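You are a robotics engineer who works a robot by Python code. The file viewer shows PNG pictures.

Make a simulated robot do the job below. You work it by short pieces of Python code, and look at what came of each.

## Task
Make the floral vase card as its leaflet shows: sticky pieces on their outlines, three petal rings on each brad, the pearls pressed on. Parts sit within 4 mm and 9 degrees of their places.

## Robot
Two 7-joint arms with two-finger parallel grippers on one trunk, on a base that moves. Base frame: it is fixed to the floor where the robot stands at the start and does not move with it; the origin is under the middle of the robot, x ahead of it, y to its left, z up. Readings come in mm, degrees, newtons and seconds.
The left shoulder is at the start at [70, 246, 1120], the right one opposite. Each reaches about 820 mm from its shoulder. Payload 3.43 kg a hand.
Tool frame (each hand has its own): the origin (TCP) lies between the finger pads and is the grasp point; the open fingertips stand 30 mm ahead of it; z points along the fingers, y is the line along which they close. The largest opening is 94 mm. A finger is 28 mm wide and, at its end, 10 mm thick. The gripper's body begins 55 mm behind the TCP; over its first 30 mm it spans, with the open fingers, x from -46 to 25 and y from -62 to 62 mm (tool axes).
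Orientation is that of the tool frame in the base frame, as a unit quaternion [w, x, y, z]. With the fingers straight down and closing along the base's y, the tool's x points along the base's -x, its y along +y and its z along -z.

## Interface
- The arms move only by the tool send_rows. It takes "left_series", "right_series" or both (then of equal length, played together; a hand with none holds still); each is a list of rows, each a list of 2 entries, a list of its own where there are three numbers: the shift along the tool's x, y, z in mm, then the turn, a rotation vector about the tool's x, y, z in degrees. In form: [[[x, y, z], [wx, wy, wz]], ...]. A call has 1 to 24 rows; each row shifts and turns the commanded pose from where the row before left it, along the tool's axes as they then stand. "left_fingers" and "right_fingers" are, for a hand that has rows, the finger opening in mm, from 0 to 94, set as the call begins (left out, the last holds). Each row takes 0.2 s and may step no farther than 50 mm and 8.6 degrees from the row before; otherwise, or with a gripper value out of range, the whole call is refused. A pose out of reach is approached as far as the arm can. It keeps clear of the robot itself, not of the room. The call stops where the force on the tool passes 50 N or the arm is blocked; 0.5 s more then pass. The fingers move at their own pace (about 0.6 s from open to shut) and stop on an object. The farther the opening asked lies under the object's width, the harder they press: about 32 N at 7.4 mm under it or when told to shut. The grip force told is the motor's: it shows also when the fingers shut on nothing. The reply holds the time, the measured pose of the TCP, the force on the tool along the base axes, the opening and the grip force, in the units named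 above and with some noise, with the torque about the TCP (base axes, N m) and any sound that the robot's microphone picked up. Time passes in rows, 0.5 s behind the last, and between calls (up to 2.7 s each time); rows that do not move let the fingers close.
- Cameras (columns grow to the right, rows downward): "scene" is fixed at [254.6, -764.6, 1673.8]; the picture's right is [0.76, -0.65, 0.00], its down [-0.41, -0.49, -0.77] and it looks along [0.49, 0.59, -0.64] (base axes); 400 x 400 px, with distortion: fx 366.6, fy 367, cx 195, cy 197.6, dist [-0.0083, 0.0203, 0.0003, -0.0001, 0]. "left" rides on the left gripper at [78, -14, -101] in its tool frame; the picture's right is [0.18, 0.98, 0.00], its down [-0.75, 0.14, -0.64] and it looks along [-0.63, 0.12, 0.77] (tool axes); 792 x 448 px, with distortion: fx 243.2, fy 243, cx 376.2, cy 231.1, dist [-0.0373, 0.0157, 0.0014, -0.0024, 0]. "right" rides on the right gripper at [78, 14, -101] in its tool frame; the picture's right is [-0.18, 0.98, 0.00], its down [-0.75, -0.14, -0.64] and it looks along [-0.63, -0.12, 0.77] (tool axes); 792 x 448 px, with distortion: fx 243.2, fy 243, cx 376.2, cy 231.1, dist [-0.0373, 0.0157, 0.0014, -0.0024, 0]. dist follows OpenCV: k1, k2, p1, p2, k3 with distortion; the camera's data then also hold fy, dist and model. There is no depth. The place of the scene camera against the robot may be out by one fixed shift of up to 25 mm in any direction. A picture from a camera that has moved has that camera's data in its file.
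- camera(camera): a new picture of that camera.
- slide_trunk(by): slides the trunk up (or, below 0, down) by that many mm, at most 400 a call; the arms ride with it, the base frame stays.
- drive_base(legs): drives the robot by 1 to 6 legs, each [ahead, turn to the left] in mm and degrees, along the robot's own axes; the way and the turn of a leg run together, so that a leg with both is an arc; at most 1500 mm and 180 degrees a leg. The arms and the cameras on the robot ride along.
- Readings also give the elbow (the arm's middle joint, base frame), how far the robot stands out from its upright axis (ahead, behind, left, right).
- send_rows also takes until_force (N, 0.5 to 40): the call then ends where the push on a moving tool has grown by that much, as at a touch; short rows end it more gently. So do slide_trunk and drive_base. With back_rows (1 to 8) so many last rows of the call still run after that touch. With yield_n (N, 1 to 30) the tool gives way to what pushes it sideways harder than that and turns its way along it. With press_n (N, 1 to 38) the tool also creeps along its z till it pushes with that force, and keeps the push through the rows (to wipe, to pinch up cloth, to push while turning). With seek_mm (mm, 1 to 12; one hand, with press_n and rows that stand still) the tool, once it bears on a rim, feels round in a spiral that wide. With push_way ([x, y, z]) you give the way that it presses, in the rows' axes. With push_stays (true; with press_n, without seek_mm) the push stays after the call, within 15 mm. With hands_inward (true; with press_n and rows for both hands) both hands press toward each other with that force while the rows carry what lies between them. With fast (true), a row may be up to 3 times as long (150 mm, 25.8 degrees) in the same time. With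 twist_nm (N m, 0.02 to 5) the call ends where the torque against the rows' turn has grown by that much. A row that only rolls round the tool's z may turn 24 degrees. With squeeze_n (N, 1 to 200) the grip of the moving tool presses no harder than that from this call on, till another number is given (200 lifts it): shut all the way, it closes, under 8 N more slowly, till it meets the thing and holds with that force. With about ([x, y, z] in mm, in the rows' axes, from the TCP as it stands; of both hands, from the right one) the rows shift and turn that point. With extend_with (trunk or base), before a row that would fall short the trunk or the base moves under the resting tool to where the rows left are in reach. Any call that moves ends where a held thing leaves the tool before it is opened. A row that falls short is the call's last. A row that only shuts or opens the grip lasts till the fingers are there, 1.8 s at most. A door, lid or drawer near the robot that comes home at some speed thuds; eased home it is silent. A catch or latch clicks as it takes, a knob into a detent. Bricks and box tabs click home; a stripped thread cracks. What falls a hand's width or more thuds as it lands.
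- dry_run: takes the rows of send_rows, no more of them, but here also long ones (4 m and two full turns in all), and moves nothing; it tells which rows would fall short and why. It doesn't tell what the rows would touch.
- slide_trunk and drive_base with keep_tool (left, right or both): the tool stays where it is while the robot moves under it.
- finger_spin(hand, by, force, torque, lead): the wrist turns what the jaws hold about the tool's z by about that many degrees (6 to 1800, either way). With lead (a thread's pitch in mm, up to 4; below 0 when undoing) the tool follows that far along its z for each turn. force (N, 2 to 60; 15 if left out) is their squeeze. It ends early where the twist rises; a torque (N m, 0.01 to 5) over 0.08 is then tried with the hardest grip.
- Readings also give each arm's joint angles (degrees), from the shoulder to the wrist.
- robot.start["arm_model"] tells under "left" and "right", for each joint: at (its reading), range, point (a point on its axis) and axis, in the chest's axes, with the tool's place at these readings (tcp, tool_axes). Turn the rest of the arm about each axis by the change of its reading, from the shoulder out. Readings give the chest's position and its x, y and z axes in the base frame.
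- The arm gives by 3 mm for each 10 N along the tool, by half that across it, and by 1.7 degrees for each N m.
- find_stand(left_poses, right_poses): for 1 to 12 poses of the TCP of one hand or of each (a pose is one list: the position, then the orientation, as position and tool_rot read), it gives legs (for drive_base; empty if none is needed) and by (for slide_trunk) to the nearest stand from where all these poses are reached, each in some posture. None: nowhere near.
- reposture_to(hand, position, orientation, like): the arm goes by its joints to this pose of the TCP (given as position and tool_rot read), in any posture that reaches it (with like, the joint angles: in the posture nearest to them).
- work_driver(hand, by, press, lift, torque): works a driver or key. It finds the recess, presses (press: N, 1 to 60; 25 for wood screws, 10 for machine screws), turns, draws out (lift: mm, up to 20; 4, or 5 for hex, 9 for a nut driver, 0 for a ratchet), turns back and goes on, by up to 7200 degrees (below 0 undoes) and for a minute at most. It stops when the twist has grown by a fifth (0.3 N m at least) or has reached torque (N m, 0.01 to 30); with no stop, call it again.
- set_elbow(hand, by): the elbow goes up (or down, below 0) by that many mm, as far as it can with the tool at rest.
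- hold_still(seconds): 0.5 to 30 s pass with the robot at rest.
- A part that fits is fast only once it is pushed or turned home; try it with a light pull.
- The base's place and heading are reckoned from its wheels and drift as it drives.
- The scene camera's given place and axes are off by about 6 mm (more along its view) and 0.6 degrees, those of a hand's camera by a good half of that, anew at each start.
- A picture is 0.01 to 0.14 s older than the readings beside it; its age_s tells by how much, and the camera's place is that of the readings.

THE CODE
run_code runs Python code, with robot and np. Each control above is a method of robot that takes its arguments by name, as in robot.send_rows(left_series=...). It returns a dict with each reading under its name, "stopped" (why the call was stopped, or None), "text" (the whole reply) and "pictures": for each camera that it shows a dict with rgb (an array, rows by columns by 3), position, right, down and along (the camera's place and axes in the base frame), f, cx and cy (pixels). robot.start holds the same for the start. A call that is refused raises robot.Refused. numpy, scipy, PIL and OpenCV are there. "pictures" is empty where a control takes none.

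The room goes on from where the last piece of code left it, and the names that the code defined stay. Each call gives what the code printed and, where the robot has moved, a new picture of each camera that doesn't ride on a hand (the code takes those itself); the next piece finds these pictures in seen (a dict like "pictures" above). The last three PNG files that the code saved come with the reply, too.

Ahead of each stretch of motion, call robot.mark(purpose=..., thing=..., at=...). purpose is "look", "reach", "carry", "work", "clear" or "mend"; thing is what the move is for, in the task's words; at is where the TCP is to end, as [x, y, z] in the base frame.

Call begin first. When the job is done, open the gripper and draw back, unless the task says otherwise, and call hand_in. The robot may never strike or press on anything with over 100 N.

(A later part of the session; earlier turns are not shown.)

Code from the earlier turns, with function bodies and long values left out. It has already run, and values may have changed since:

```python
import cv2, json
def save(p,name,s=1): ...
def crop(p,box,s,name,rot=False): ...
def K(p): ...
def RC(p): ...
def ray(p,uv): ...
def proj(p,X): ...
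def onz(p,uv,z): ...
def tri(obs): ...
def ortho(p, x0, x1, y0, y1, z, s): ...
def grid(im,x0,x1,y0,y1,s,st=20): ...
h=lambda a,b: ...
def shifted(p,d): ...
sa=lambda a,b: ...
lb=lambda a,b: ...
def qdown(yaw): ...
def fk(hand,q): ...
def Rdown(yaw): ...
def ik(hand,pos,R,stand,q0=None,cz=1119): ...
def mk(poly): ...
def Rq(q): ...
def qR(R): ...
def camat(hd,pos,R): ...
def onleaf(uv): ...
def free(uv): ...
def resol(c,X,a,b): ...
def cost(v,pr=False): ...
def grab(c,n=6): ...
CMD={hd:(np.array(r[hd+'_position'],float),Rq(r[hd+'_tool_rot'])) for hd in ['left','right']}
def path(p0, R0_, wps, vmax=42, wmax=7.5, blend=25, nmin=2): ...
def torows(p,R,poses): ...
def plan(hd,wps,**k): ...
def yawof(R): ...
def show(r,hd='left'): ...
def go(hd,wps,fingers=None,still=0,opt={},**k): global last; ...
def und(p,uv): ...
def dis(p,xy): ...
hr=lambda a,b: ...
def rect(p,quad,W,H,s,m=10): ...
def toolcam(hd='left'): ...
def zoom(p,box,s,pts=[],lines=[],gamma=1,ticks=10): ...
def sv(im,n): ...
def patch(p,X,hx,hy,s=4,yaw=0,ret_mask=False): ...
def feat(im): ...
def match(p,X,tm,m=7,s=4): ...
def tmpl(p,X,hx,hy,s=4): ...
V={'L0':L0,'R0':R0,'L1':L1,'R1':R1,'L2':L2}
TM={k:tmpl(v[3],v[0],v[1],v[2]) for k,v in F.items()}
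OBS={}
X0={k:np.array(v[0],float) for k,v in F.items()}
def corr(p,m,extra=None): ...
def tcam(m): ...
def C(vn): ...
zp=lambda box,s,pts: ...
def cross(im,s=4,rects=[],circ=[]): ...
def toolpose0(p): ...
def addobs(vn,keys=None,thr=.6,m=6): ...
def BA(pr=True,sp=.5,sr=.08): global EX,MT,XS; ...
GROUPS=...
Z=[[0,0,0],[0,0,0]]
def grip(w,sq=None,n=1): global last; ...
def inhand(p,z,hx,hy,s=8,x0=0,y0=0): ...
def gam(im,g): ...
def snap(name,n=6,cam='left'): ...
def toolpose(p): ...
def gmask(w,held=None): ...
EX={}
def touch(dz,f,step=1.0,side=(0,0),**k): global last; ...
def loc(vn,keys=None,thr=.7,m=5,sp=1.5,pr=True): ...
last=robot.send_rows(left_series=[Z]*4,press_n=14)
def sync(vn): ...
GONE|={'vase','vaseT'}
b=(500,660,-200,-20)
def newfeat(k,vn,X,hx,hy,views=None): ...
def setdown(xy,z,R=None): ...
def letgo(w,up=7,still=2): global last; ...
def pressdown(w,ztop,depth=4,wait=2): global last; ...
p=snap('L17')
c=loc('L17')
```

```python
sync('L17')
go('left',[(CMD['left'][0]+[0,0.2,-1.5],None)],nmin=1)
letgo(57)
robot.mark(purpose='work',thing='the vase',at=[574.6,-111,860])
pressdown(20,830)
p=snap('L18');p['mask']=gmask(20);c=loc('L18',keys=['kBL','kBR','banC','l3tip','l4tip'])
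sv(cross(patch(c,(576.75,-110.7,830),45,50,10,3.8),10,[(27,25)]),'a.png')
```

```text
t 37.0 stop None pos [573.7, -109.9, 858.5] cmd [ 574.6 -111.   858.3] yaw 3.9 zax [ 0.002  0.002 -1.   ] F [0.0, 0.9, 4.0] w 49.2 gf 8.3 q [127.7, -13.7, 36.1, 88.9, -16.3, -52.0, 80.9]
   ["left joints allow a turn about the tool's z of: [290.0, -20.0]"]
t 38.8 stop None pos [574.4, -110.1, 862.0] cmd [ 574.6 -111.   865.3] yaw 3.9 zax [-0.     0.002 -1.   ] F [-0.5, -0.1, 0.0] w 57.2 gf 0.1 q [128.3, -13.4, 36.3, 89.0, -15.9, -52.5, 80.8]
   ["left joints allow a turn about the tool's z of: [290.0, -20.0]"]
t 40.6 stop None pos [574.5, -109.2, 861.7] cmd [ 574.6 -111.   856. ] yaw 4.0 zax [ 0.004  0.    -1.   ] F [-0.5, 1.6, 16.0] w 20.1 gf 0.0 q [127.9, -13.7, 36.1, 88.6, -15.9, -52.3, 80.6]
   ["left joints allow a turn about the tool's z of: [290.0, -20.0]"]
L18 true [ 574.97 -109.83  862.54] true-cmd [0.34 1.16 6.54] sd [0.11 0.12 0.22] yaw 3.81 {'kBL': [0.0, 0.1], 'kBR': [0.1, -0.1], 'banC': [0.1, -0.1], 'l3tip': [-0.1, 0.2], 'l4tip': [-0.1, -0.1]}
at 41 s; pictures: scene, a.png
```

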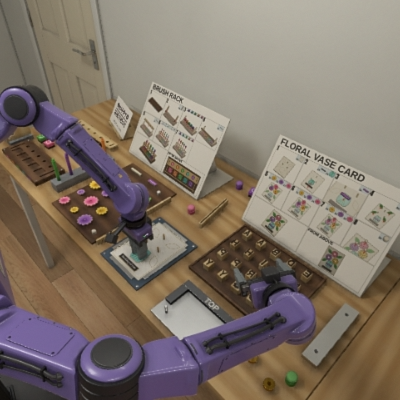

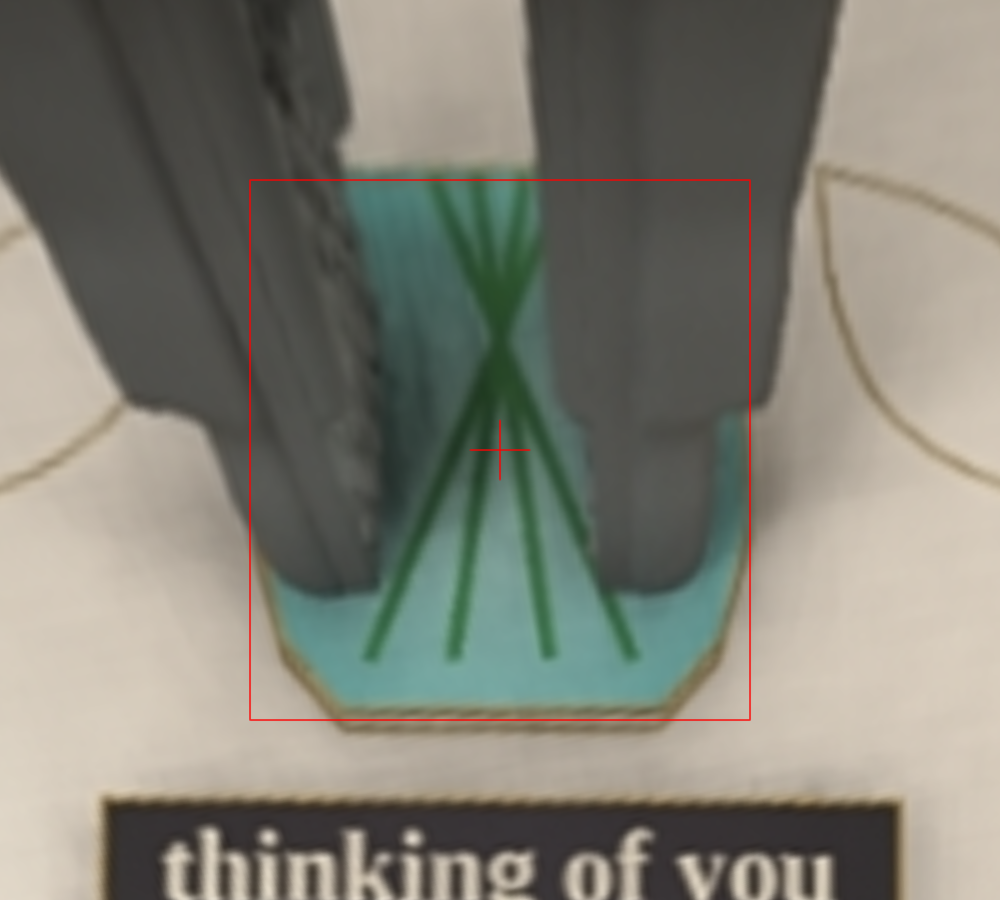

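```python
V['L18']['cmd']=(np.array([574.6,-110,862.]),CMD['left'][1]);EX['L18']=np.zeros(6);loc('L18',keys=['kBL','kBR','banC','l3tip','l4tip'],pr=False)
robot.mark(purpose='reach',thing='the band',at=[799.6,146,865])
go('left',[([574.6,-111,903],None),([620,-60,915],None),([775,120,910],None),([799.6,146,890],Rdown(4.2))],fingers=52,blend=35)
p=snap('L19');p['mask']=gmask(52);save(p,'a.png',2)
c=loc('L19')
sv(cross(patch(c,XS['band'],20,35,12,4.2),12,[(6,21)]),'b.png')
q=grab('right');sv(zoom(q,(480,10,720,130),5,ticks=0,gamma=.9)[::-1,::-1],'c.png')
```

```text
t 43.8 stop None pos [799.5, 146.8, 888.9] cmd [799.6 146.  890. ] yaw 4.1 zax [ 0.002  0.002 -1.   ] F [-0.3, -0.9, 1.2] w 52.2 gf 0.1 q [112.5, 14.8, 27.0, 55.9, -13.2, -75.4, 47.4]
   ["left joints allow a turn about the tool's z of: [240.0, -140.0]"]
L19 true [800.6  146.62 888.81] true-cmd [ 1.    0.62 -1.19] sd [0.16 0.2  0.45] yaw 4.24 {'band': [-0.5, -0.2], 'leaf1t': [0.3, -0.8], 'leaf2t': [-0.2, 0.2], 'leaf3t': [0.2, 0.5]}
at 44 s; pictures: scene, a.png, b.png, c.png
```

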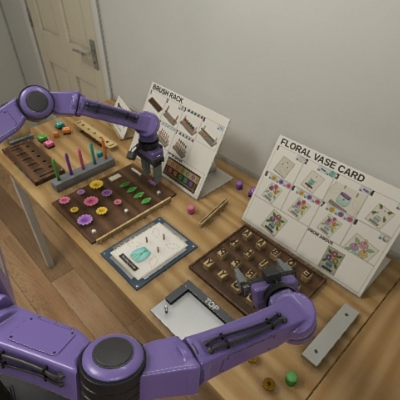

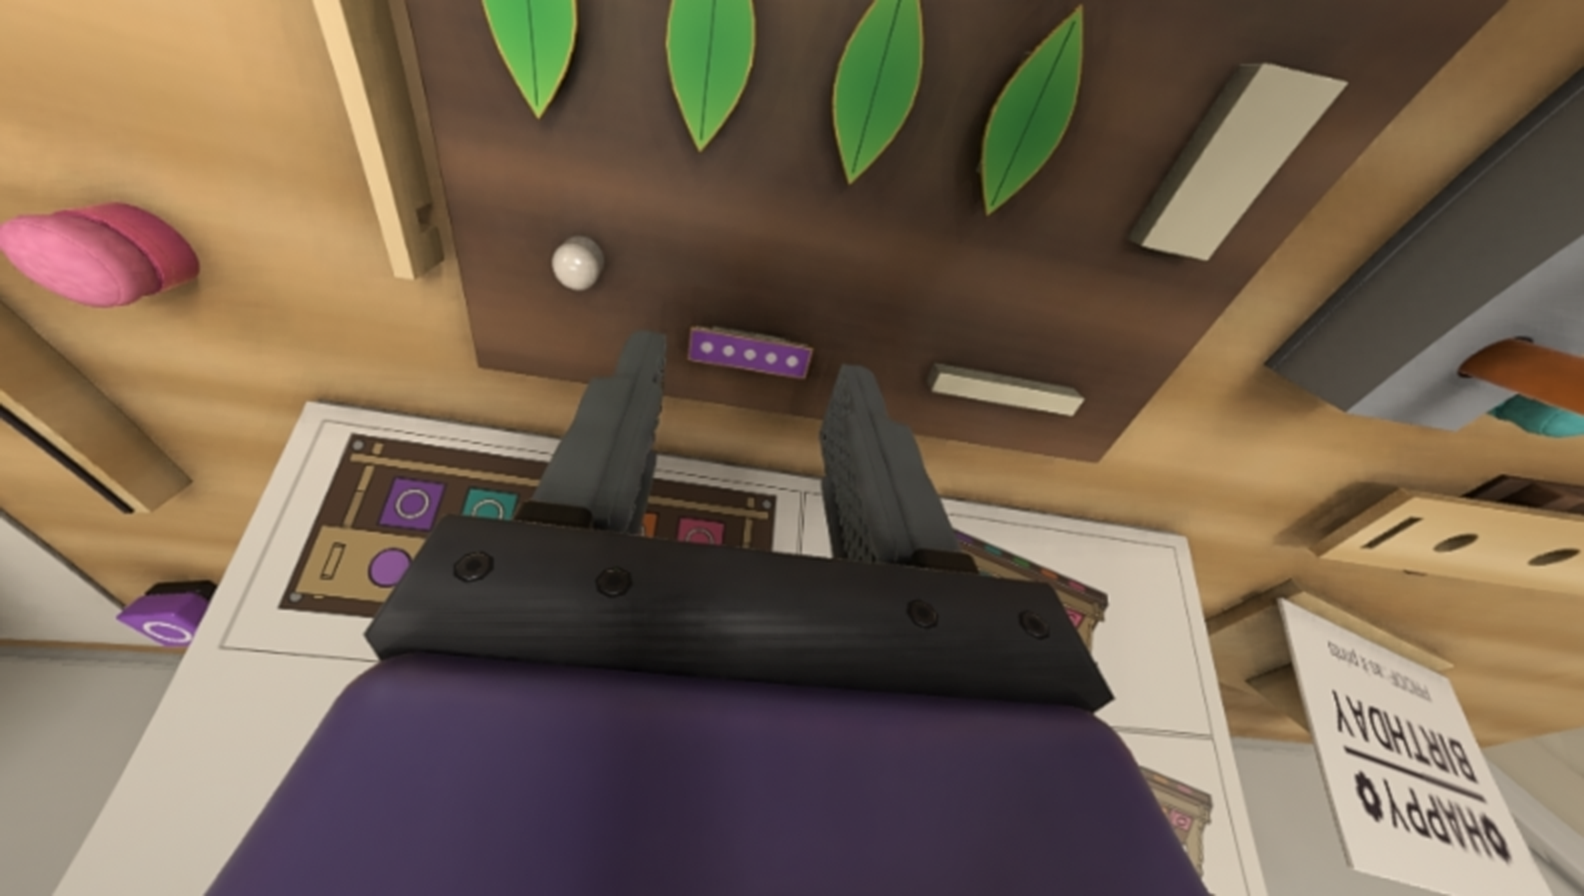

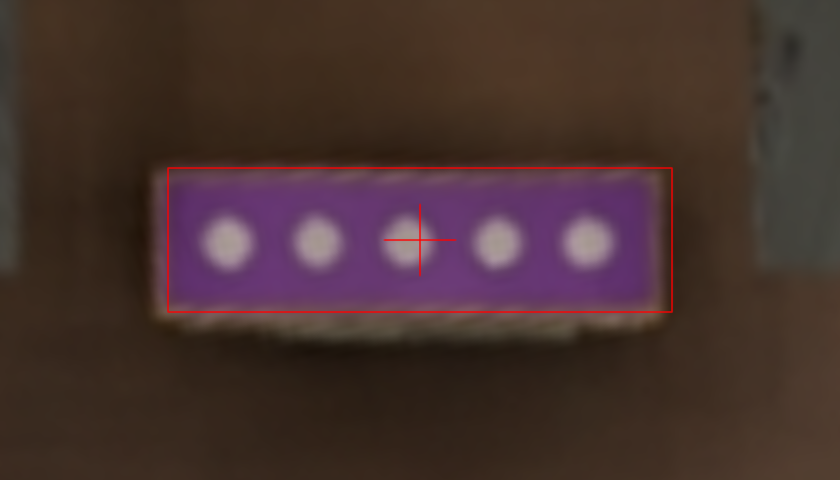

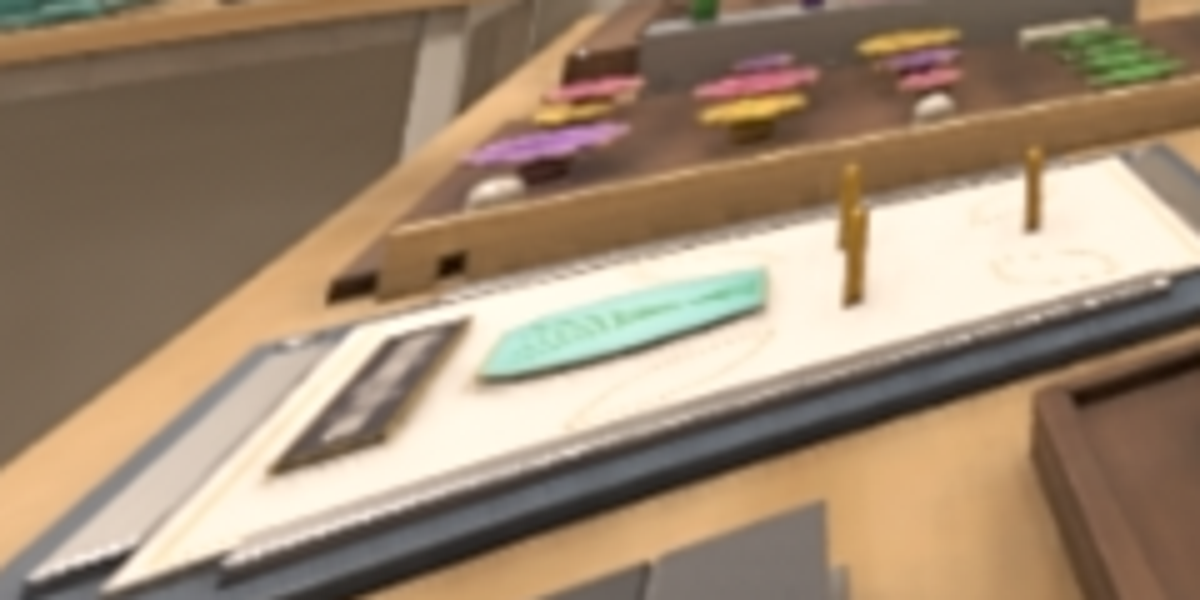

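```python
sync('L19')
go('left',[([799.6,146.9,874],None),([799.6,146.9,865.3],None)],vmax=16)
p=snap('L20');p['mask']=gmask(52);c=loc('L20')
assert abs(c['t'][2]-865.3)<1.0
grip(0,10)
p=snap('tmp');V.pop('tmp');sv(cross(gam(inhand(p,28,20,40,12),.8),12,[(6,21)]),'a.png')
```

```text
t 45.0 stop None pos [799.0, 148.0, 864.2] cmd [799.6 146.9 865.3] yaw 4.2 zax [ 0.002  0.002 -1.   ] F [0.4, -0.2, -0.7] w 52.2 gf 0.1 q [110.0, 14.4, 26.4, 55.3, -14.0, -72.6, 46.4]
   ["left joints allow a turn about the tool's z of: [240.0, -140.0]"]
L20 true [799.58 147.04 865.19] true-cmd [-0.02  0.14 -0.11] sd [0.14 0.2  0.37] yaw 4.41 {'band': [-0.5, -0.1], 'leaf1t': [0.4, -1.6], 'leaf2t': [-0.4, 0.1], 'leaf3t': [0.2, 0.9]}
t 46.3 stop None pos [799.1, 147.5, 864.6] cmd [799.6 146.9 865.3] yaw 4.2 zax [-0.     0.004 -1.   ] F [-0.1, 0.4, 1.3] w 41.5 gf 9.2 q [109.3, 15.1, 28.4, 55.0, -15.9, -73.5, 47.5]
   ["left joints allow a turn about the tool's z of: [240.0, -140.0]"]
at 46 s; pictures: scene, a.png
```

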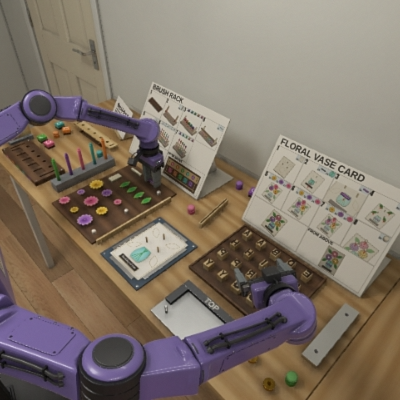

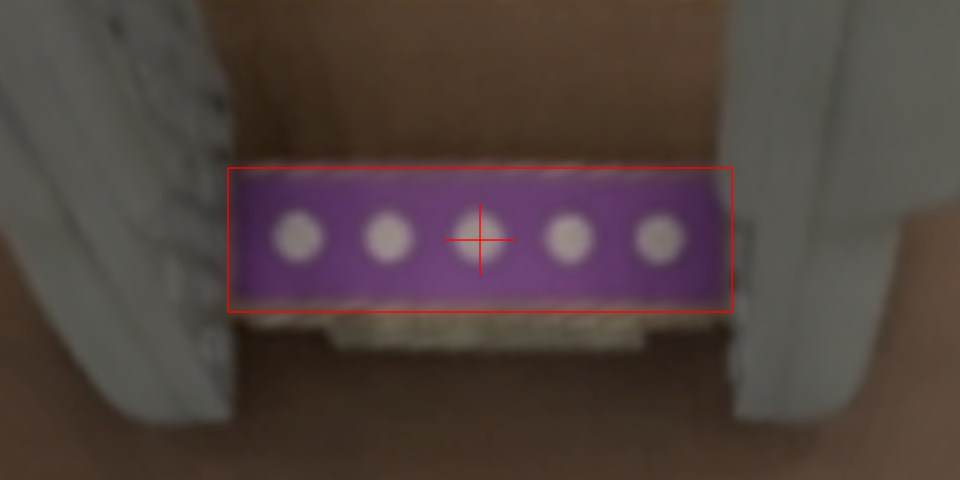

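```python
GONE|={'band'}
robot.mark(purpose='carry',thing='the band',at=[570.8,-111,862])
go('left',[([799.6,146.9,903],None),([760,100,914],None),([605,-80,910],None),([570.8,-111,884],Rdown(3.8))],blend=35)
p=snap('L21');p['mask']=gmask(41.5,(8,22))
CARD=['kBL','kBR','banC','l3tip','l4tip','cl1','cl2','cl3','cl4']
c=loc('L21',CARD)
sv(cross(patch(c,(576.9,-110.6,831.5),50,70,8,3.8),8,[(27.25,25)]),'a.png');save(p,'b.png',2)
sv(cross(gam(inhand(p,28,20,40,12),.8),12,[(6,21)]),'c.png')
```

```text
t 49.0 stop None pos [568.7, -111.5, 883.6] cmd [ 570.8 -111.   884. ] yaw 3.9 zax [-0.002 -0.    -1.   ] F [-0.8, -0.3, 0.2] w 41.5 gf 8.3 q [131.4, -12.8, 37.5, 90.3, -13.5, -54.3, 80.7]
   ["left joints allow a turn about the tool's z of: [300.0, -20.0]"]
L21 true [ 570.25 -111.17  884.6 ] true-cmd [-0.55 -0.17  0.6 ] sd [0.16 0.16 0.32] yaw 3.83 {'kBL': [-0.0, 0.1], 'kBR': [0.0, -0.0], 'banC': [0.1, -0.0], 'l4tip': [-0.1, -0.0]}
at 49 s; pictures: scene, a.png, b.png, c.png
```

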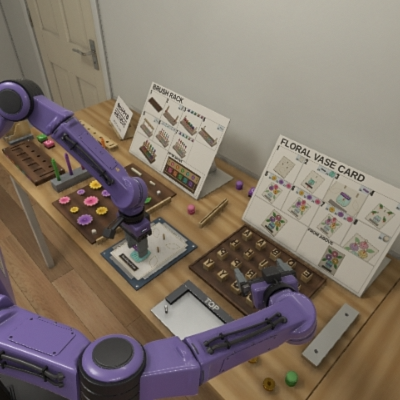

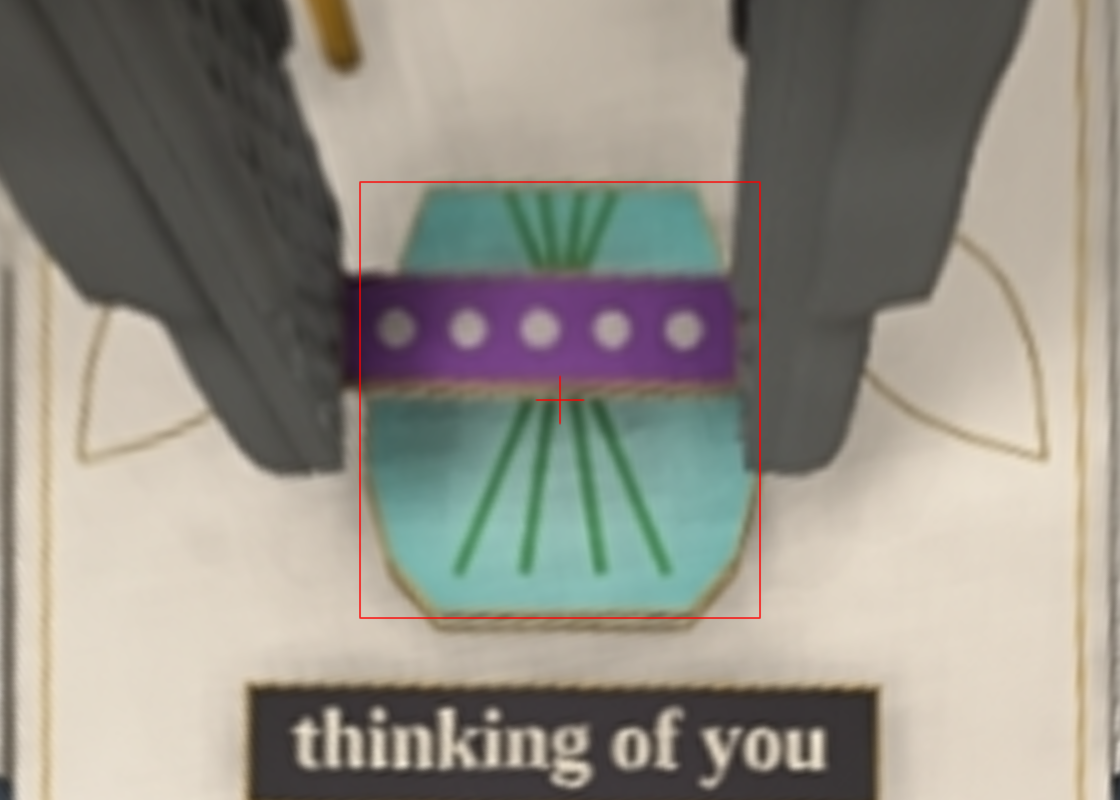

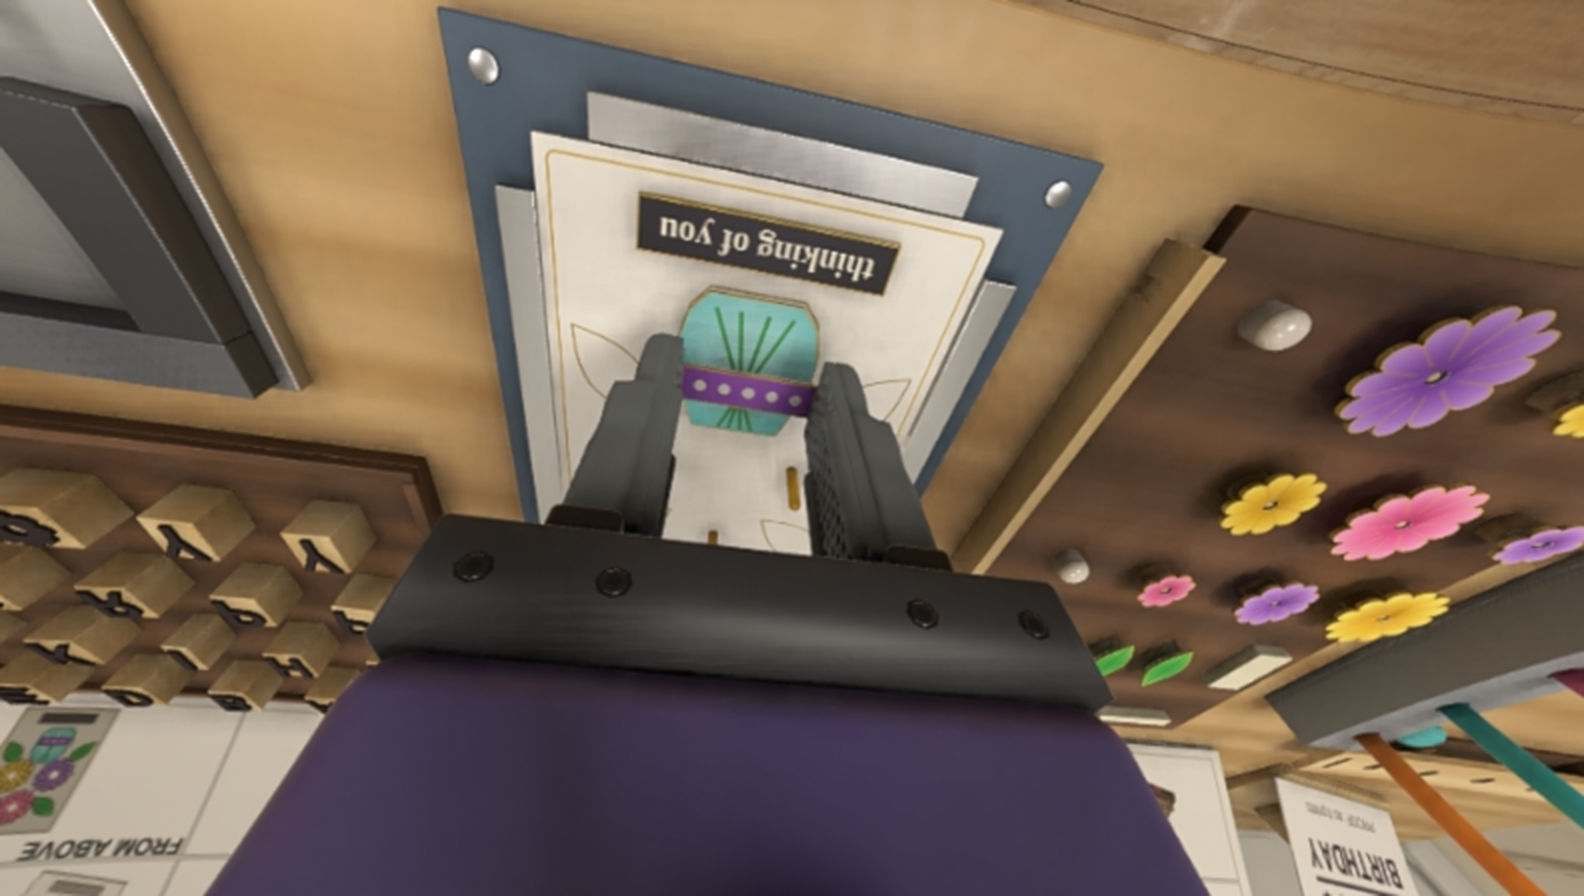

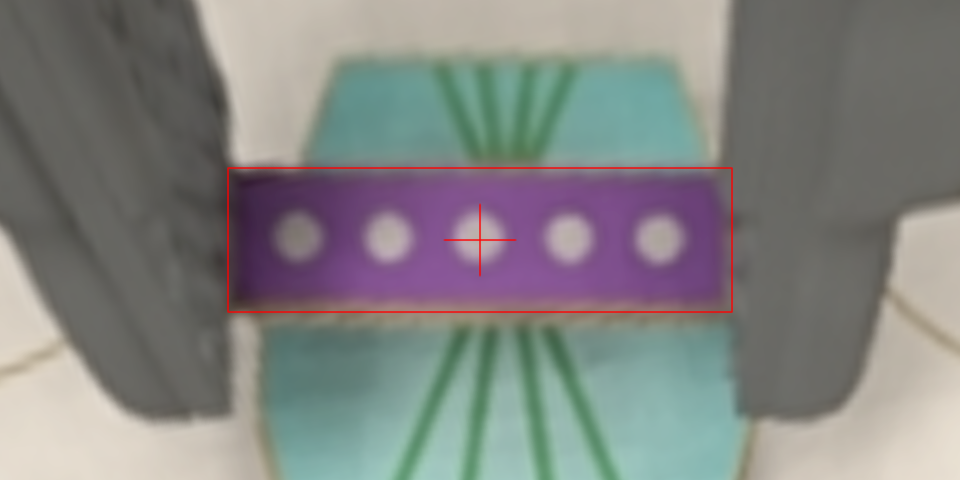

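```python
sync('L21')
setdown((570.7,-111.2),862.3)
p=snap('L22');p['mask']=gmask(41.5,(8,22));c=loc('L22',CARD)
assert np.linalg.norm(c['t']-[570.7,-111.2,862.6])<1.3
letgo(49)
robot.mark(purpose='work',thing='the band',at=[570.7,-111.2,864])
pressdown(14,834.5)
p=snap('L23');p['mask']=gmask(14);p['cmd']=(p['cmd'][0]+[0,0,4.5],p['cmd'][1]);c=loc('L23',CARD)
sv(cross(patch(c,(570.9,-111.2,834),40,50,10,3.8),10,[(6,21)]),'a.png')
```

```text
t 50.0 stop None pos [570.3, -109.8, 862.5] cmd [ 570.7 -111.2  862.3] yaw 3.9 zax [-0.004 -0.002 -1.   ] F [0.8, -0.4, 1.6] w 41.5 gf 8.7 q [128.5, -13.7, 36.3, 89.7, -15.7, -51.7, 80.7]
   ["left joints allow a turn about the tool's z of: [290.0, -20.0]"]
L22 true [ 570.64 -110.16  862.84] true-cmd [-0.06  1.04  0.54] sd [0.12 0.13 0.25] yaw 3.81 {'kBL': [-0.0, 0.1], 'kBR': [-0.0, 0.0], 'banC': [0.1, -0.1], 'l4tip': [-0.1, -0.0]}
t 51.1 stop None pos [569.3, -109.4, 868.2] cmd [ 570.7 -111.2  869.3] yaw 3.9 zax [-0.002 -0.002 -1.   ] F [0.6, 0.4, 0.3] w 49.3 gf 0.0 q [129.4, -13.4, 36.7, 90.2, -15.3, -52.2, 80.8]
   ["left joints allow a turn about the tool's z of: [300.0, -20.0]"]
t 52.9 stop None pos [568.8, -110.2, 864.7] cmd [ 570.7 -111.2  860.5] yaw 3.9 zax [ 0.002 -0.004 -1.   ] F [-0.7, 0.4, 11.2] w 14.2 gf 0.0 q [128.8, -13.7, 36.4, 89.8, -15.4, -51.8, 80.6]
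   ["left joints allow a turn about the tool's z of: [290.0, -20.0]"]
L23 true [ 569.8  -110.71  865.62] true-cmd [-0.9   0.49  0.62] sd [0.12 0.13 0.23] yaw 3.83 {'kBL': [-0.0, 0.1], 'kBR': [-0.0, -0.0], 'banC': [0.1, -0.1], 'l3tip': [-0.0, -0.0], 'l4tip': [-0.0, 0.0]}
at 53 s; pictures: scene, a.png
```

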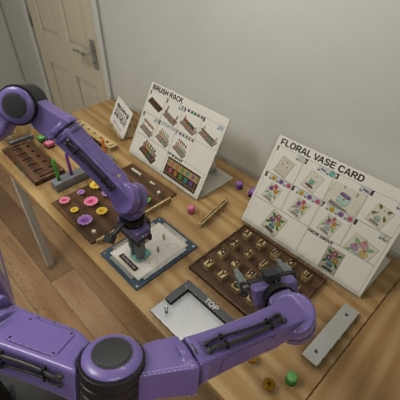

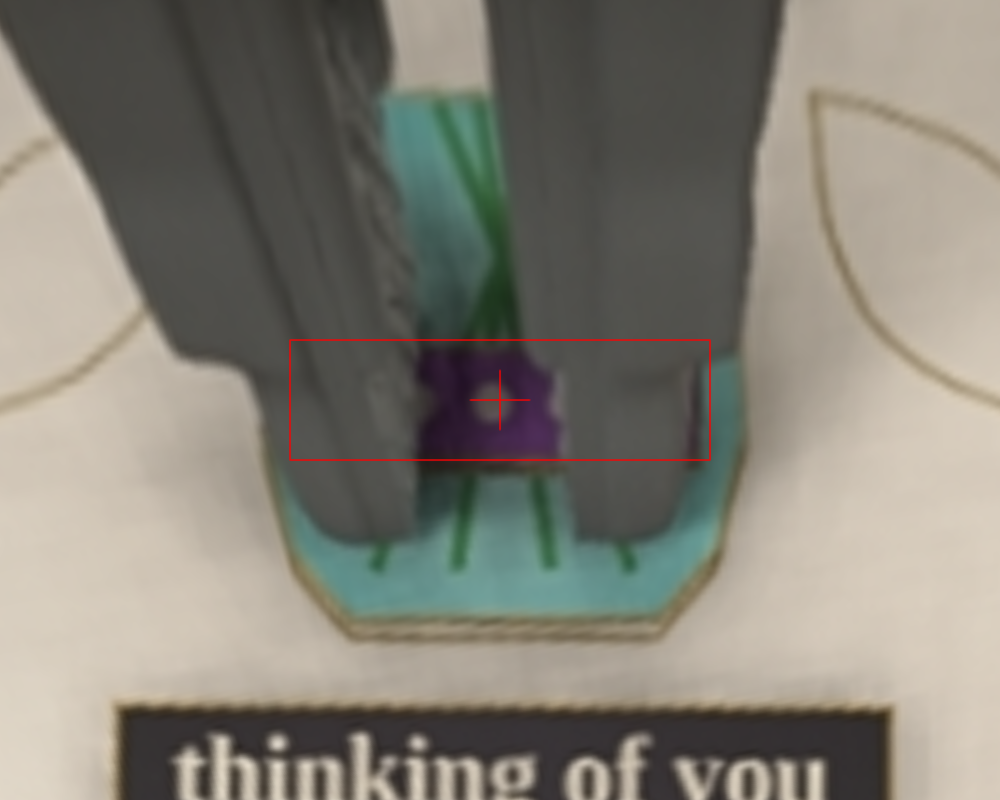

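```python
ims=[]
for v,X in [('L13',(714.7,200.3,837.6)),('L13',(717.5,158.9,837.6)),('L14',(717.5,158.9,837.6)),('L19',(714.7,200.3,837.6))]:
    ims.append(cross(patch(C(v),X,28,15,12,4.0),12,[(22.5,10.5)]))
sv(np.hstack(ims),'a.png')
ims=[]
for v,X,a in [('L5',(586,-63.4,828),-36.3),('R1',(586,-63.4,828),-36.3),('R1',(592,-157,828),43.7),('R1',(665.8,-64,828),57.8),('R1',(671,-144.8,828),-51.2)]:
    ims.append(cross(patch(C(v),X,28,14,10,a),10,[(22.5,10.5)]))
sv(np.hstack(ims),'b.png')
```

```text
at 53 s; pictures: a.png, b.png
```

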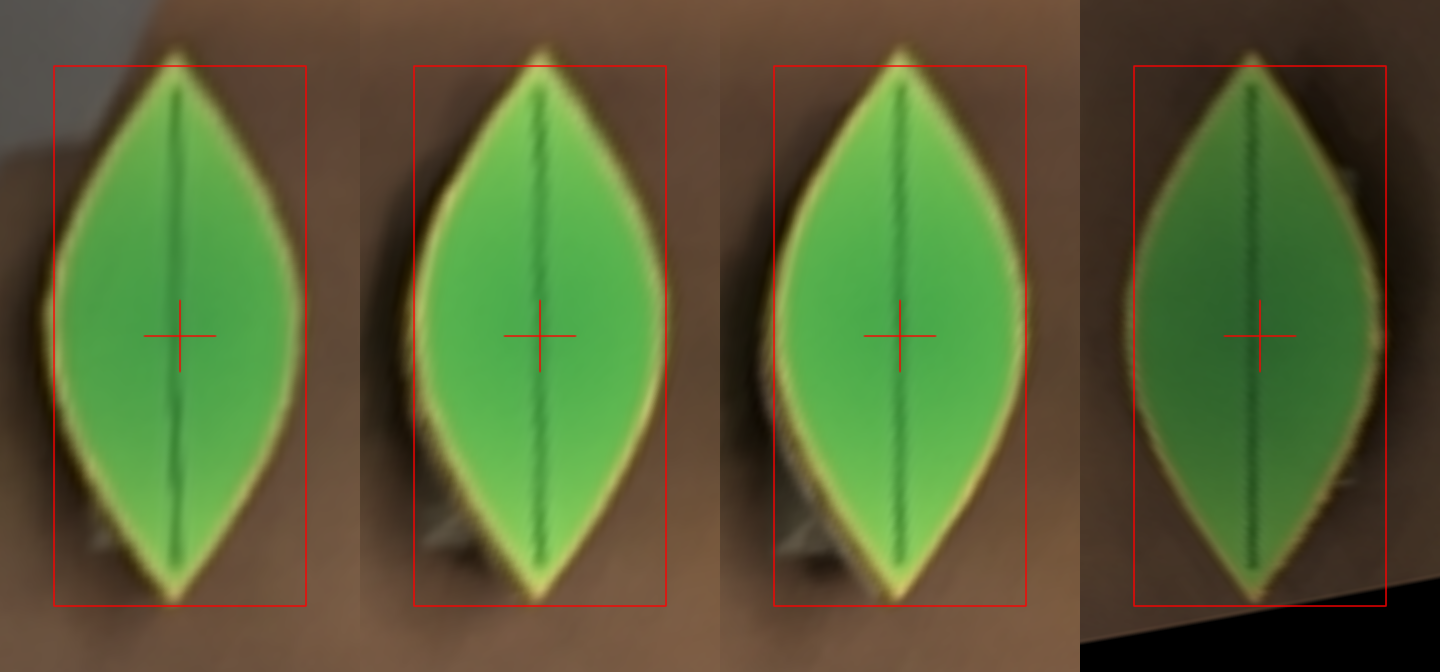

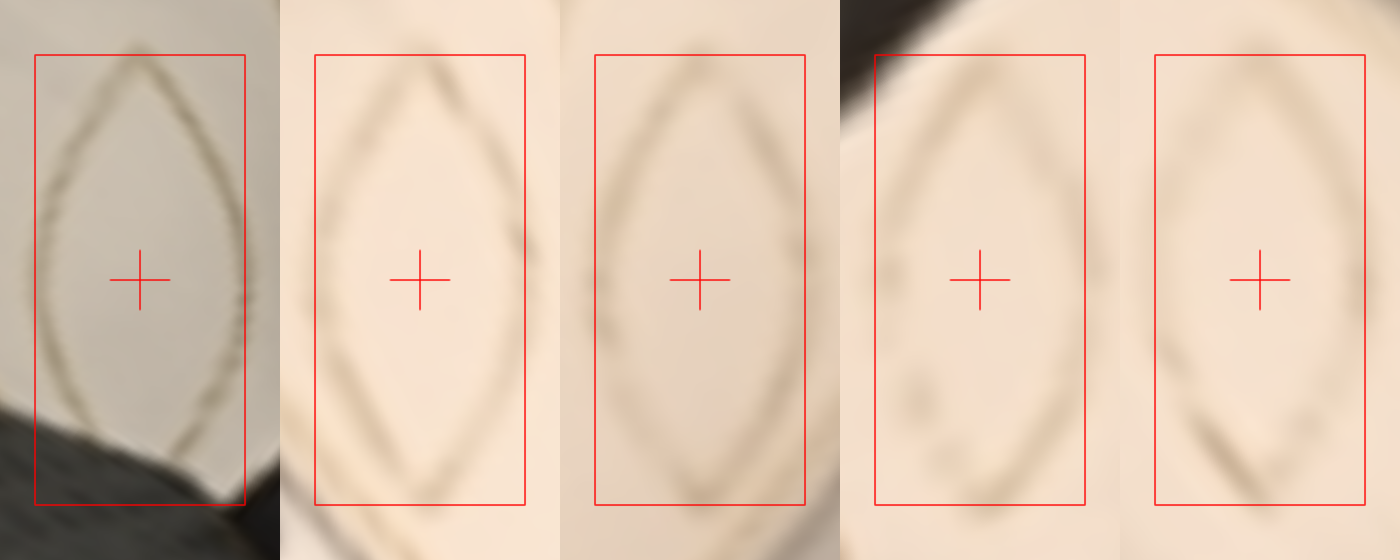

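```python
for k in ['leaf1t','leaf2t','leaf3t']: pass
LC={'leaf1':(715.5,200.8,837.6),'leaf2':(718.4,159.1,837.6),'leaf3':(721.3,117.6,837.6),'leaf4':(724.2,76.1,837.6)}
for k,X in LC.items(): newfeat(k,'L13',X,24,12.5,['L0','L1','R1','L13','L14','L19','L16','L21'])
newfeat('vstand','L19',(711,265,834.5),27,12,['L19','L20'])
newfeat('bstand','L19',(792.5,245,835),8,33,['L19','L20'])
newfeat('yelLt','L13',(642,266.5,839.7),17,27,['L0','L1','R1','L13','L14'])
newfeat('purMt','L13',(645,198.5,839.7),13,21,['L1','R1','L13','L14'])
GROUPS.append(['yelL','purM','pinkS','purS','yelM','pinkM','yelS','purL','pinkL','yelLt','purMt'])
BA(sp=.8)
print('rail',tri([(C('L5'),h(951,369)),(C('L16'),h(1022,267)),(C('L21'),h(1017,286))]),tri([(C('L5'),h(512,297)),(C('L16'),h(498,163)),(C('L21'),h(495,185))]))
print('card',tri([(C('L5'),h(940,327)),(C('L16'),h(1014,210)),(C('L21'),h(1003,230))]),tri([(C('L5'),h(545,258)),(C('L16'),h(538,106)),(C('L21'),h(530,131))]))
```

```text
leaf1 ['L1', 'R1', 'L16', 'L21']
leaf2 ['L1', 'R1', 'L13', 'L14']
leaf3 ['R1', 'L13', 'L14']
leaf4 ['L13']
vstand ['L19', 'L20']
bstand ['L19', 'L20']
yelLt ['L0', 'L1', 'R1', 'L13', 'L14']
purMt []
mounts {'left': array([ 1.3 ,  0.98, -0.58, -0.12, -0.13,  0.18]), 'right': array([ 0.35,  0.96,  1.39,  0.06, -0.01,  0.06])} sd [0.49 0.36 0.67 0.07 0.09 0.07] base [-3.01  0.97 -0.11]
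finger res [[0.1, -0.3], [-0.7, -0.3], [1.0, -0.0], [-0.9, 0.4]]
L0 rms 0.17 extra [ 0.12 -0.07  0.58  0.    0.01  0.02] []
R0 rms 0.11 extra [-0.04  0.05  0.32  0.05 -0.   -0.  ] []
L1 rms 0.13 extra [ 0.06  0.25 -0.57  0.05 -0.01 -0.01] []
R1 rms 0.12 extra [ 0.96 -0.56 -0.22 -0.07 -0.03 -0.03] []
L2 rms 0.18 extra [-0.12  0.65 -0.29  0.01  0.02 -0.06] []
R2 rms 0.29 extra [-0.44  0.01 -1.14 -0.04 -0.    0.02] [('Yt', [-0.0, -0.8])]
L3 rms 0.38 extra [-0.34  0.06 -0.15  0.    0.   -0.12] [('leaf2t', [-0.0, -0.9])]
L4 rms 0.05 extra [-0.14  0.42  0.16  0.    0.    0.01] []
L5 rms 0.09 extra [-0.46  0.63  0.16 -0.03 -0.01 -0.02] []
L13 rms 0.09 extra [-0.17 -0.12 -0.02 -0.    0.   -0.04] []
L14 rms 0.11 extra [ 0.47 -0.56  0.54 -0.02 -0.    0.03] []
L16 rms 0.05 extra [ 0.18 -0.68  0.65  0.04 -0.03  0.07] []
L17 rms 0.03 extra [ 0.07 -0.81  0.43 -0.   -0.    0.03] []
L18 rms 0.07 extra [ 0.49  0.05  0.02  0.01 -0.01 -0.06] []
L19 rms 0.12 extra [ 0.42  0.33 -0.79 -0.   -0.01  0.02] []
L20 rms 0.26 extra [-0.47 -0.29 -0.09 -0.01 -0.01  0.2 ] []
L21 rms 0.08 extra [ 0.03  0.12  0.22 -0.04  0.02 -0.02] []
L22 rms 0.02 extra [-0.1   0.48 -0.2   0.    0.    0.  ] []
L23 rms 0.04 extra [-0.4  -0.04  0.21 -0.01  0.01  0.01] []
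vase [709.8 266.1 837. ]; leaf1 [715.3 201.2 837.1]; leaf2 [718.1 159.3 837.1]; leaf3 [721.  117.8 837. ]; band [799.6 146.3 837.2]; banner [792.8 245.6 837.3]; yelL [631.4 266.5 839.3]; purM [636.2 198.7 839.3]; pinkS [641.  130.3 839.2]; purS [568.1 262.2 839.3]; yelM [577.  127.1 839.2]; pinkM [505.  257.1 839.3]; yelS [510.4 189.2 839.4]; purL [514.6 120.8 839.3]; cvase [ 577.5 -111.   827.2]; cban [ 534.5 -113.5  827.2]; cl3 [586.9 -63.1 827.2]; cl4 [ 592.5 -156.4  827.2]; cl2 [ 671.5 -144.6  827.3]; vaseT [726.7 266.7 837.1]; leaf1t [728.9 200.8 837.2]; leaf2t [733.9 159.4 837.2]; Yb [ 625.1 -135.9  827.5]; Yt [ 625.1 -135.7  848.2]; Pub [621.3 -80.1 827.3]; Put [621.1 -80.  848.2]; Pkb [ 668.9 -104.7  827.4]; Pkt [ 668.9 -104.6  848.1]; leaf3t [738.7 116.9 837.1]; cvT [ 600.  -107.9  827.1]; kBL [517.1 -50.  827.1]; kBR [ 526.2 -179.1  827.2]; banC [ 534.3 -113.6  830.4]; l3tip [571.1 -54.  827.2]; l4tip [ 579.1 -168.   827.2]; vstand [710.9 264.9 834.8]; bstand [792.1 244.7 835.2]; yelLt [641.9 267.2 839.4]
rail (array([525.44858942, -32.54055057, 828.17008166]), [array([0.8, 0.5]), array([ 0.5, -0.2]), array([-1.5, -0.4])]) (array([ 537.18796685, -195.45752461,  827.6776965 ]), [array([ 0.2, -0.1]), array([ 0.9, -0.2]), array([-1.1,  0.3])])
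card (array([511.45004047, -44.3948704 , 826.05561013]), [array([0.3, 0.2]), array([-0.5, -0.1]), array([ 0.1, -0.1])]) (array([ 520.68139684, -184.21487254,  828.24109458]), [array([-0.4, -0. ]), array([0.3, 0.1]), array([0.2, 0. ])])
at 53 s; pictures: none, as the robot has not moved
```

```python
TIP=31.8
GONE|={'cvase','cvT'}
robot.mark(purpose='reach',thing='a leaf',at=[724,76.3,866.6])
p0=CMD['left'][0]
go('left',[([p0[0],p0[1],903],None),([610,-62,913],None),([705,53,908],None),([723.9,76.3,888],Rdown(4.0))],fingers=30,blend=35)
p=snap('L24');p['mask']=gmask(30);save(p,'a.png',2)
c=loc('L24',[k for k in TM if k not in CARD and k not in('leaf1t','leaf2t','leaf3t')])
def leafpose(im,s):
    a=im.astype(np.float32);m=((a[...,1]-a[...,2])>.32*a[...,1])&(a[...,1]>.92*a[...,0])&(a[...,1]>45)
    n,lab,st,ce=cv2.connectedComponentsWithStats(m.astype(np.uint8));H,W=m.shape
    k=max(range(1,n),key=lambda i:st[i,4]-3*s*np.hypot(ce[i,0]-W/2,ce[i,1]-H/2));m=(lab==k).astype(np.uint8)
    cv2.fillPoly(m,[max(cv2.findContours(m,cv2.RETR_EXTERNAL,cv2.CHAIN_APPROX_NONE)[0],key=len)],1)
    ii,jj=np.nonzero(m);x=(H/2-.5-ii)/s;y=(W/2-.5-jj)/s;w,v=np.linalg.eigh(np.cov(x,y));d=v[:,1]*np.sign(v[0,1])
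    return np.array([x.mean(),y.mean()]),np.degrees(np.arctan2(d[1],d[0])),m.sum()/s/s
im=patch(c,(723.9,76.3,837.1),30,20,10,4);print(leafpose(im,10));sv(cross(im,10,[(23,10.5)]),'b.png')
q=grab('right');sv(zoom(q,(480,10,720,130),5,ticks=0,gamma=.9)[::-1,::-1],'c.png')
```

```text
t 55.2 stop None pos [721.9, 78.6, 886.8] cmd [723.9  76.3 888. ] yaw 3.8 zax [ 0.004  0.    -1.   ] F [0.4, -0.1, -0.4] w 30.3 gf 0.1 q [123.0, 12.1, 27.2, 79.3, -19.5, -63.5, 58.4]
   ["left joints allow a turn about the tool's z of: [260.0, -150.0]"]
L24 true [723.47  77.89 886.72] true-cmd [-0.43  1.59 -1.28] sd [0.18 0.18 0.33] yaw 3.84 {'leaf1': [0.1, -0.3], 'leaf2': [0.2, -0.4], 'leaf4': [-0.0, 0.9], 'purM': [0.1, -0.1], 'pinkS': [-0.1, -0.3], 'vstand': [-0.0, 0.3], 'bstand': [0.2, 0.1], 'yelLt': [-0.3, 0.3]}
(array([ 0.17833598, -0.78444608]), np.float64(0.09538581213805805), np.float64(667.42))
at 55 s; pictures: scene, a.png, b.png, c.png
```

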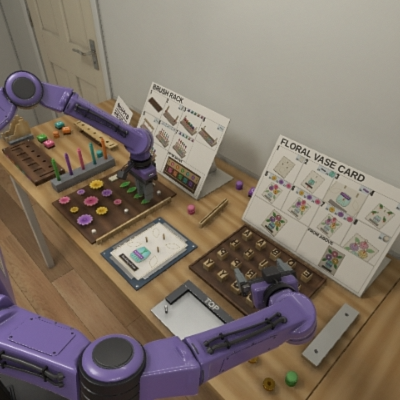

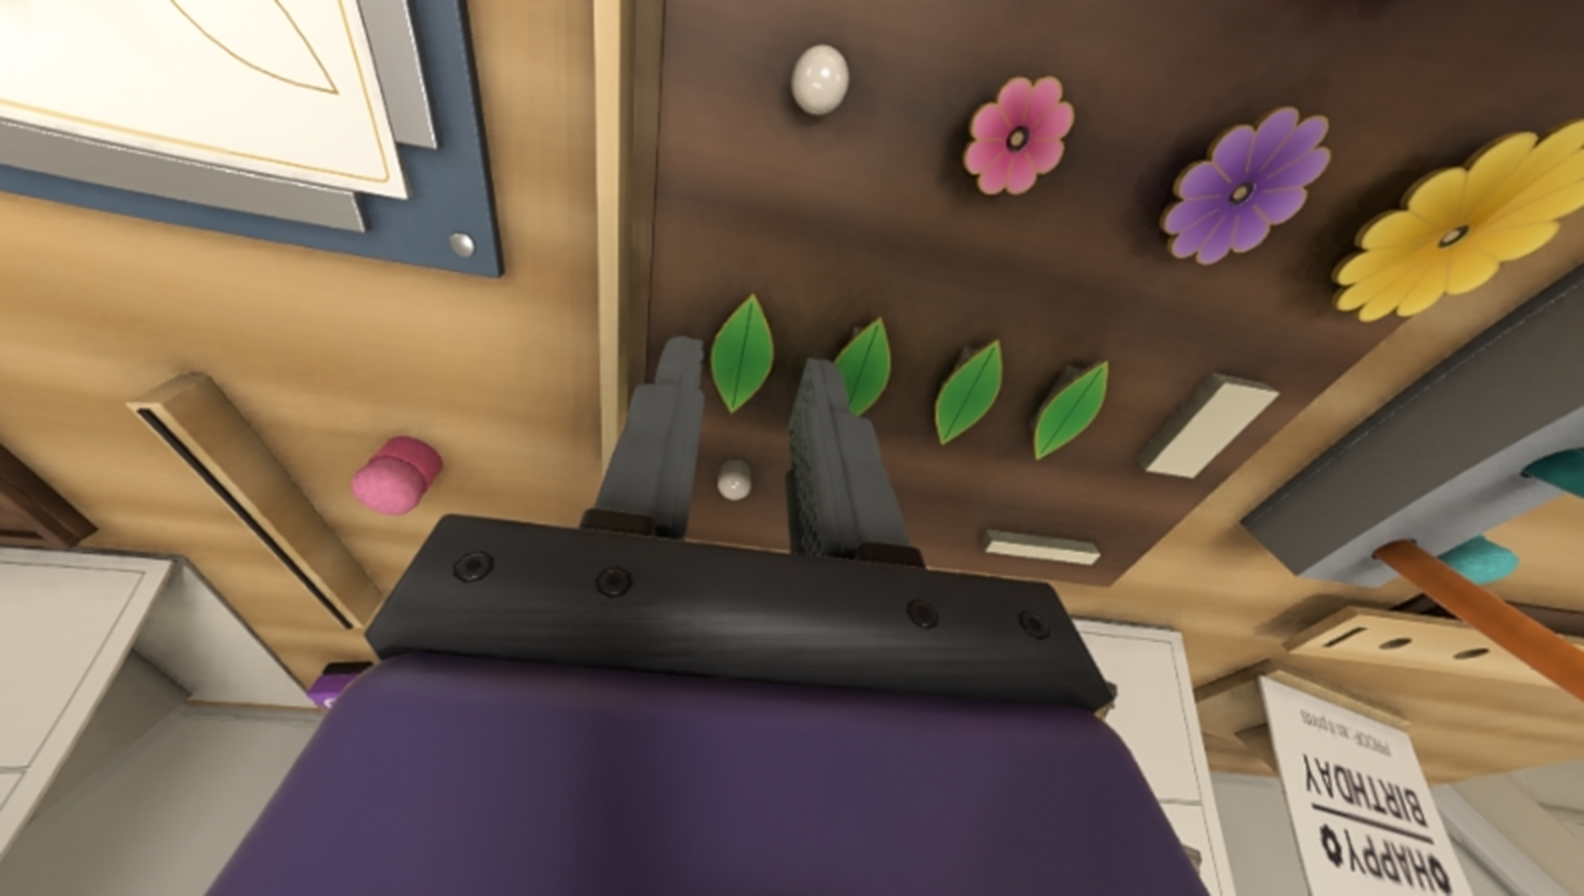

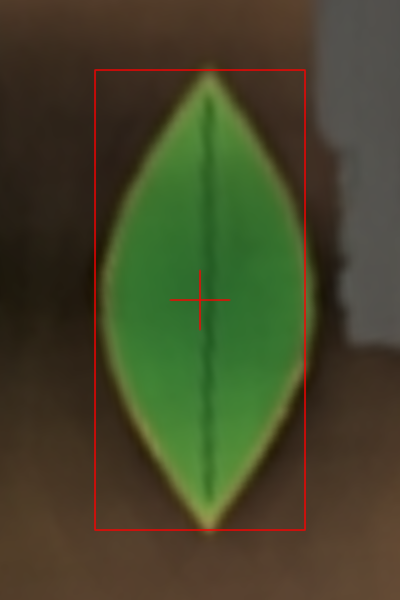

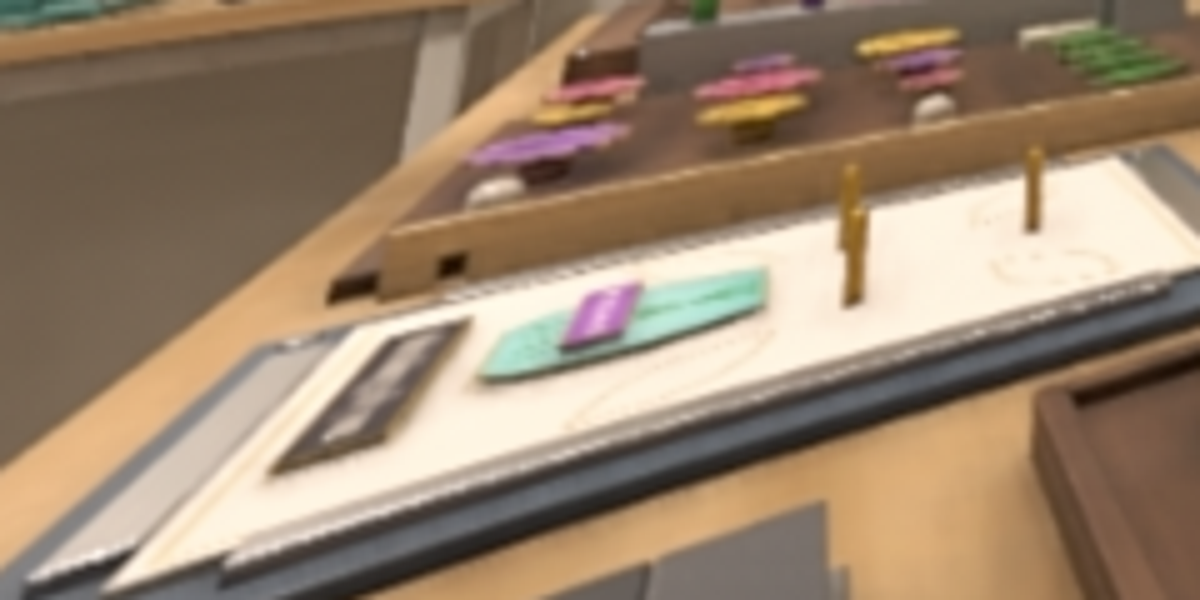

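```python
TRAY=[k for k in TM if k not in CARD and k not in('leaf1t','leaf2t','leaf3t','cvase','cban','cvT','cbanL','cbanR')]
sync('L24')
go('left',[([724.1,75.5,875],None),([724.1,75.5,866.6],None)],vmax=16)
p=snap('L25');p['mask']=gmask(30);c=loc('L25',TRAY)
assert abs(c['t'][2]-866.6)<.7
grip(0,12)
p=snap('tmp');V.pop('tmp');im=inhand(p,29.5,30,30,10);print(leafpose(im,10));sv(cross(gam(im,.8),10,[(23,10.5)]),'a.png')
```

```text
t 56.2 stop None pos [723.9, 75.9, 866.7] cmd [724.1  75.5 866.6] yaw 3.8 zax [ 0.004  0.    -1.   ] F [0.4, -0.4, -1.2] w 30.3 gf 0.2 q [120.6, 11.0, 26.7, 78.2, -20.2, -61.3, 57.9]
   ["left joints allow a turn about the tool's z of: [260.0, -150.0]"]
L25 true [724.18  75.02 867.35] true-cmd [ 0.08 -0.48  0.75] sd [0.16 0.18 0.31] yaw 3.92 {'leaf1': [-0.0, -0.3], 'leaf2': [0.1, -0.4], 'leaf4': [0.1, 1.2], 'purM': [-0.0, 0.1], 'pinkS': [-0.1, -0.3], 'vstand': [-0.0, 0.4]}
Traceback (most recent call last):
  File "code44", line 6, in <module>
    assert abs(c['t'][2]-866.6)<.7
           ^^^^^^^^^^^^^^^^^^^^^^^
AssertionError
at 56 s; pictures: scene
```

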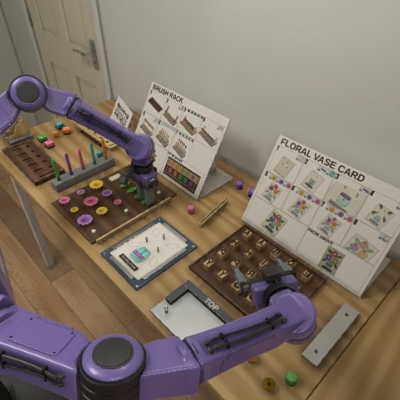

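```python
def gripat(vn,tgt,sq=12):
    global last
    c=sync(vn);p,R=CMD['left'];d=np.array(tgt)-p
    rows=[[list(map(float,R.T@d)),[0,0,0]],Z] if np.linalg.norm(d)>.45 else [Z]
    last=robot.send_rows(left_series=rows,left_fingers=0,squeeze_n=sq)
    if len(rows)>1: CMD['left']=(np.array(tgt,float),R)
    show(last)
gripat('L25',[724.1,75.4,866.5])
p=snap('tmp');p['mask']=gmask(21,(24,11));c=loc('tmp',[k for k in TRAY if k!='leaf4']);im=inhand(p,29.5,30,30,10);print(leafpose(im,10));sv(cross(gam(im,.8),10,[(23,10.5)]),'a.png')
```

```text
t 58.0 stop None pos [723.7, 76.3, 866.6] cmd [724.1  75.4 866.5] yaw 3.8 zax [ 0.004  0.    -1.   ] F [-0.4, -0.5, 0.2] w 20.5 gf 9.6 q [120.4, 10.9, 26.6, 78.1, -20.2, -61.3, 57.9]
   ["left joints allow a turn about the tool's z of: [260.0, -150.0]"]
tmp true [724.33  74.85 866.29] true-cmd [ 0.23 -0.55 -0.21] sd [0.16 0.24 0.37] yaw 3.87 {'leaf1': [0.1, -0.3], 'leaf2': [0.1, -0.1], 'purM': [0.0, 0.2], 'pinkS': [-0.2, -0.1], 'vstand': [0.0, 0.5]}
(array([-0.74018468, -0.03770416]), np.float64(-0.4630882862051632), np.float64(571.25))
at 58 s; pictures: scene, a.png
```

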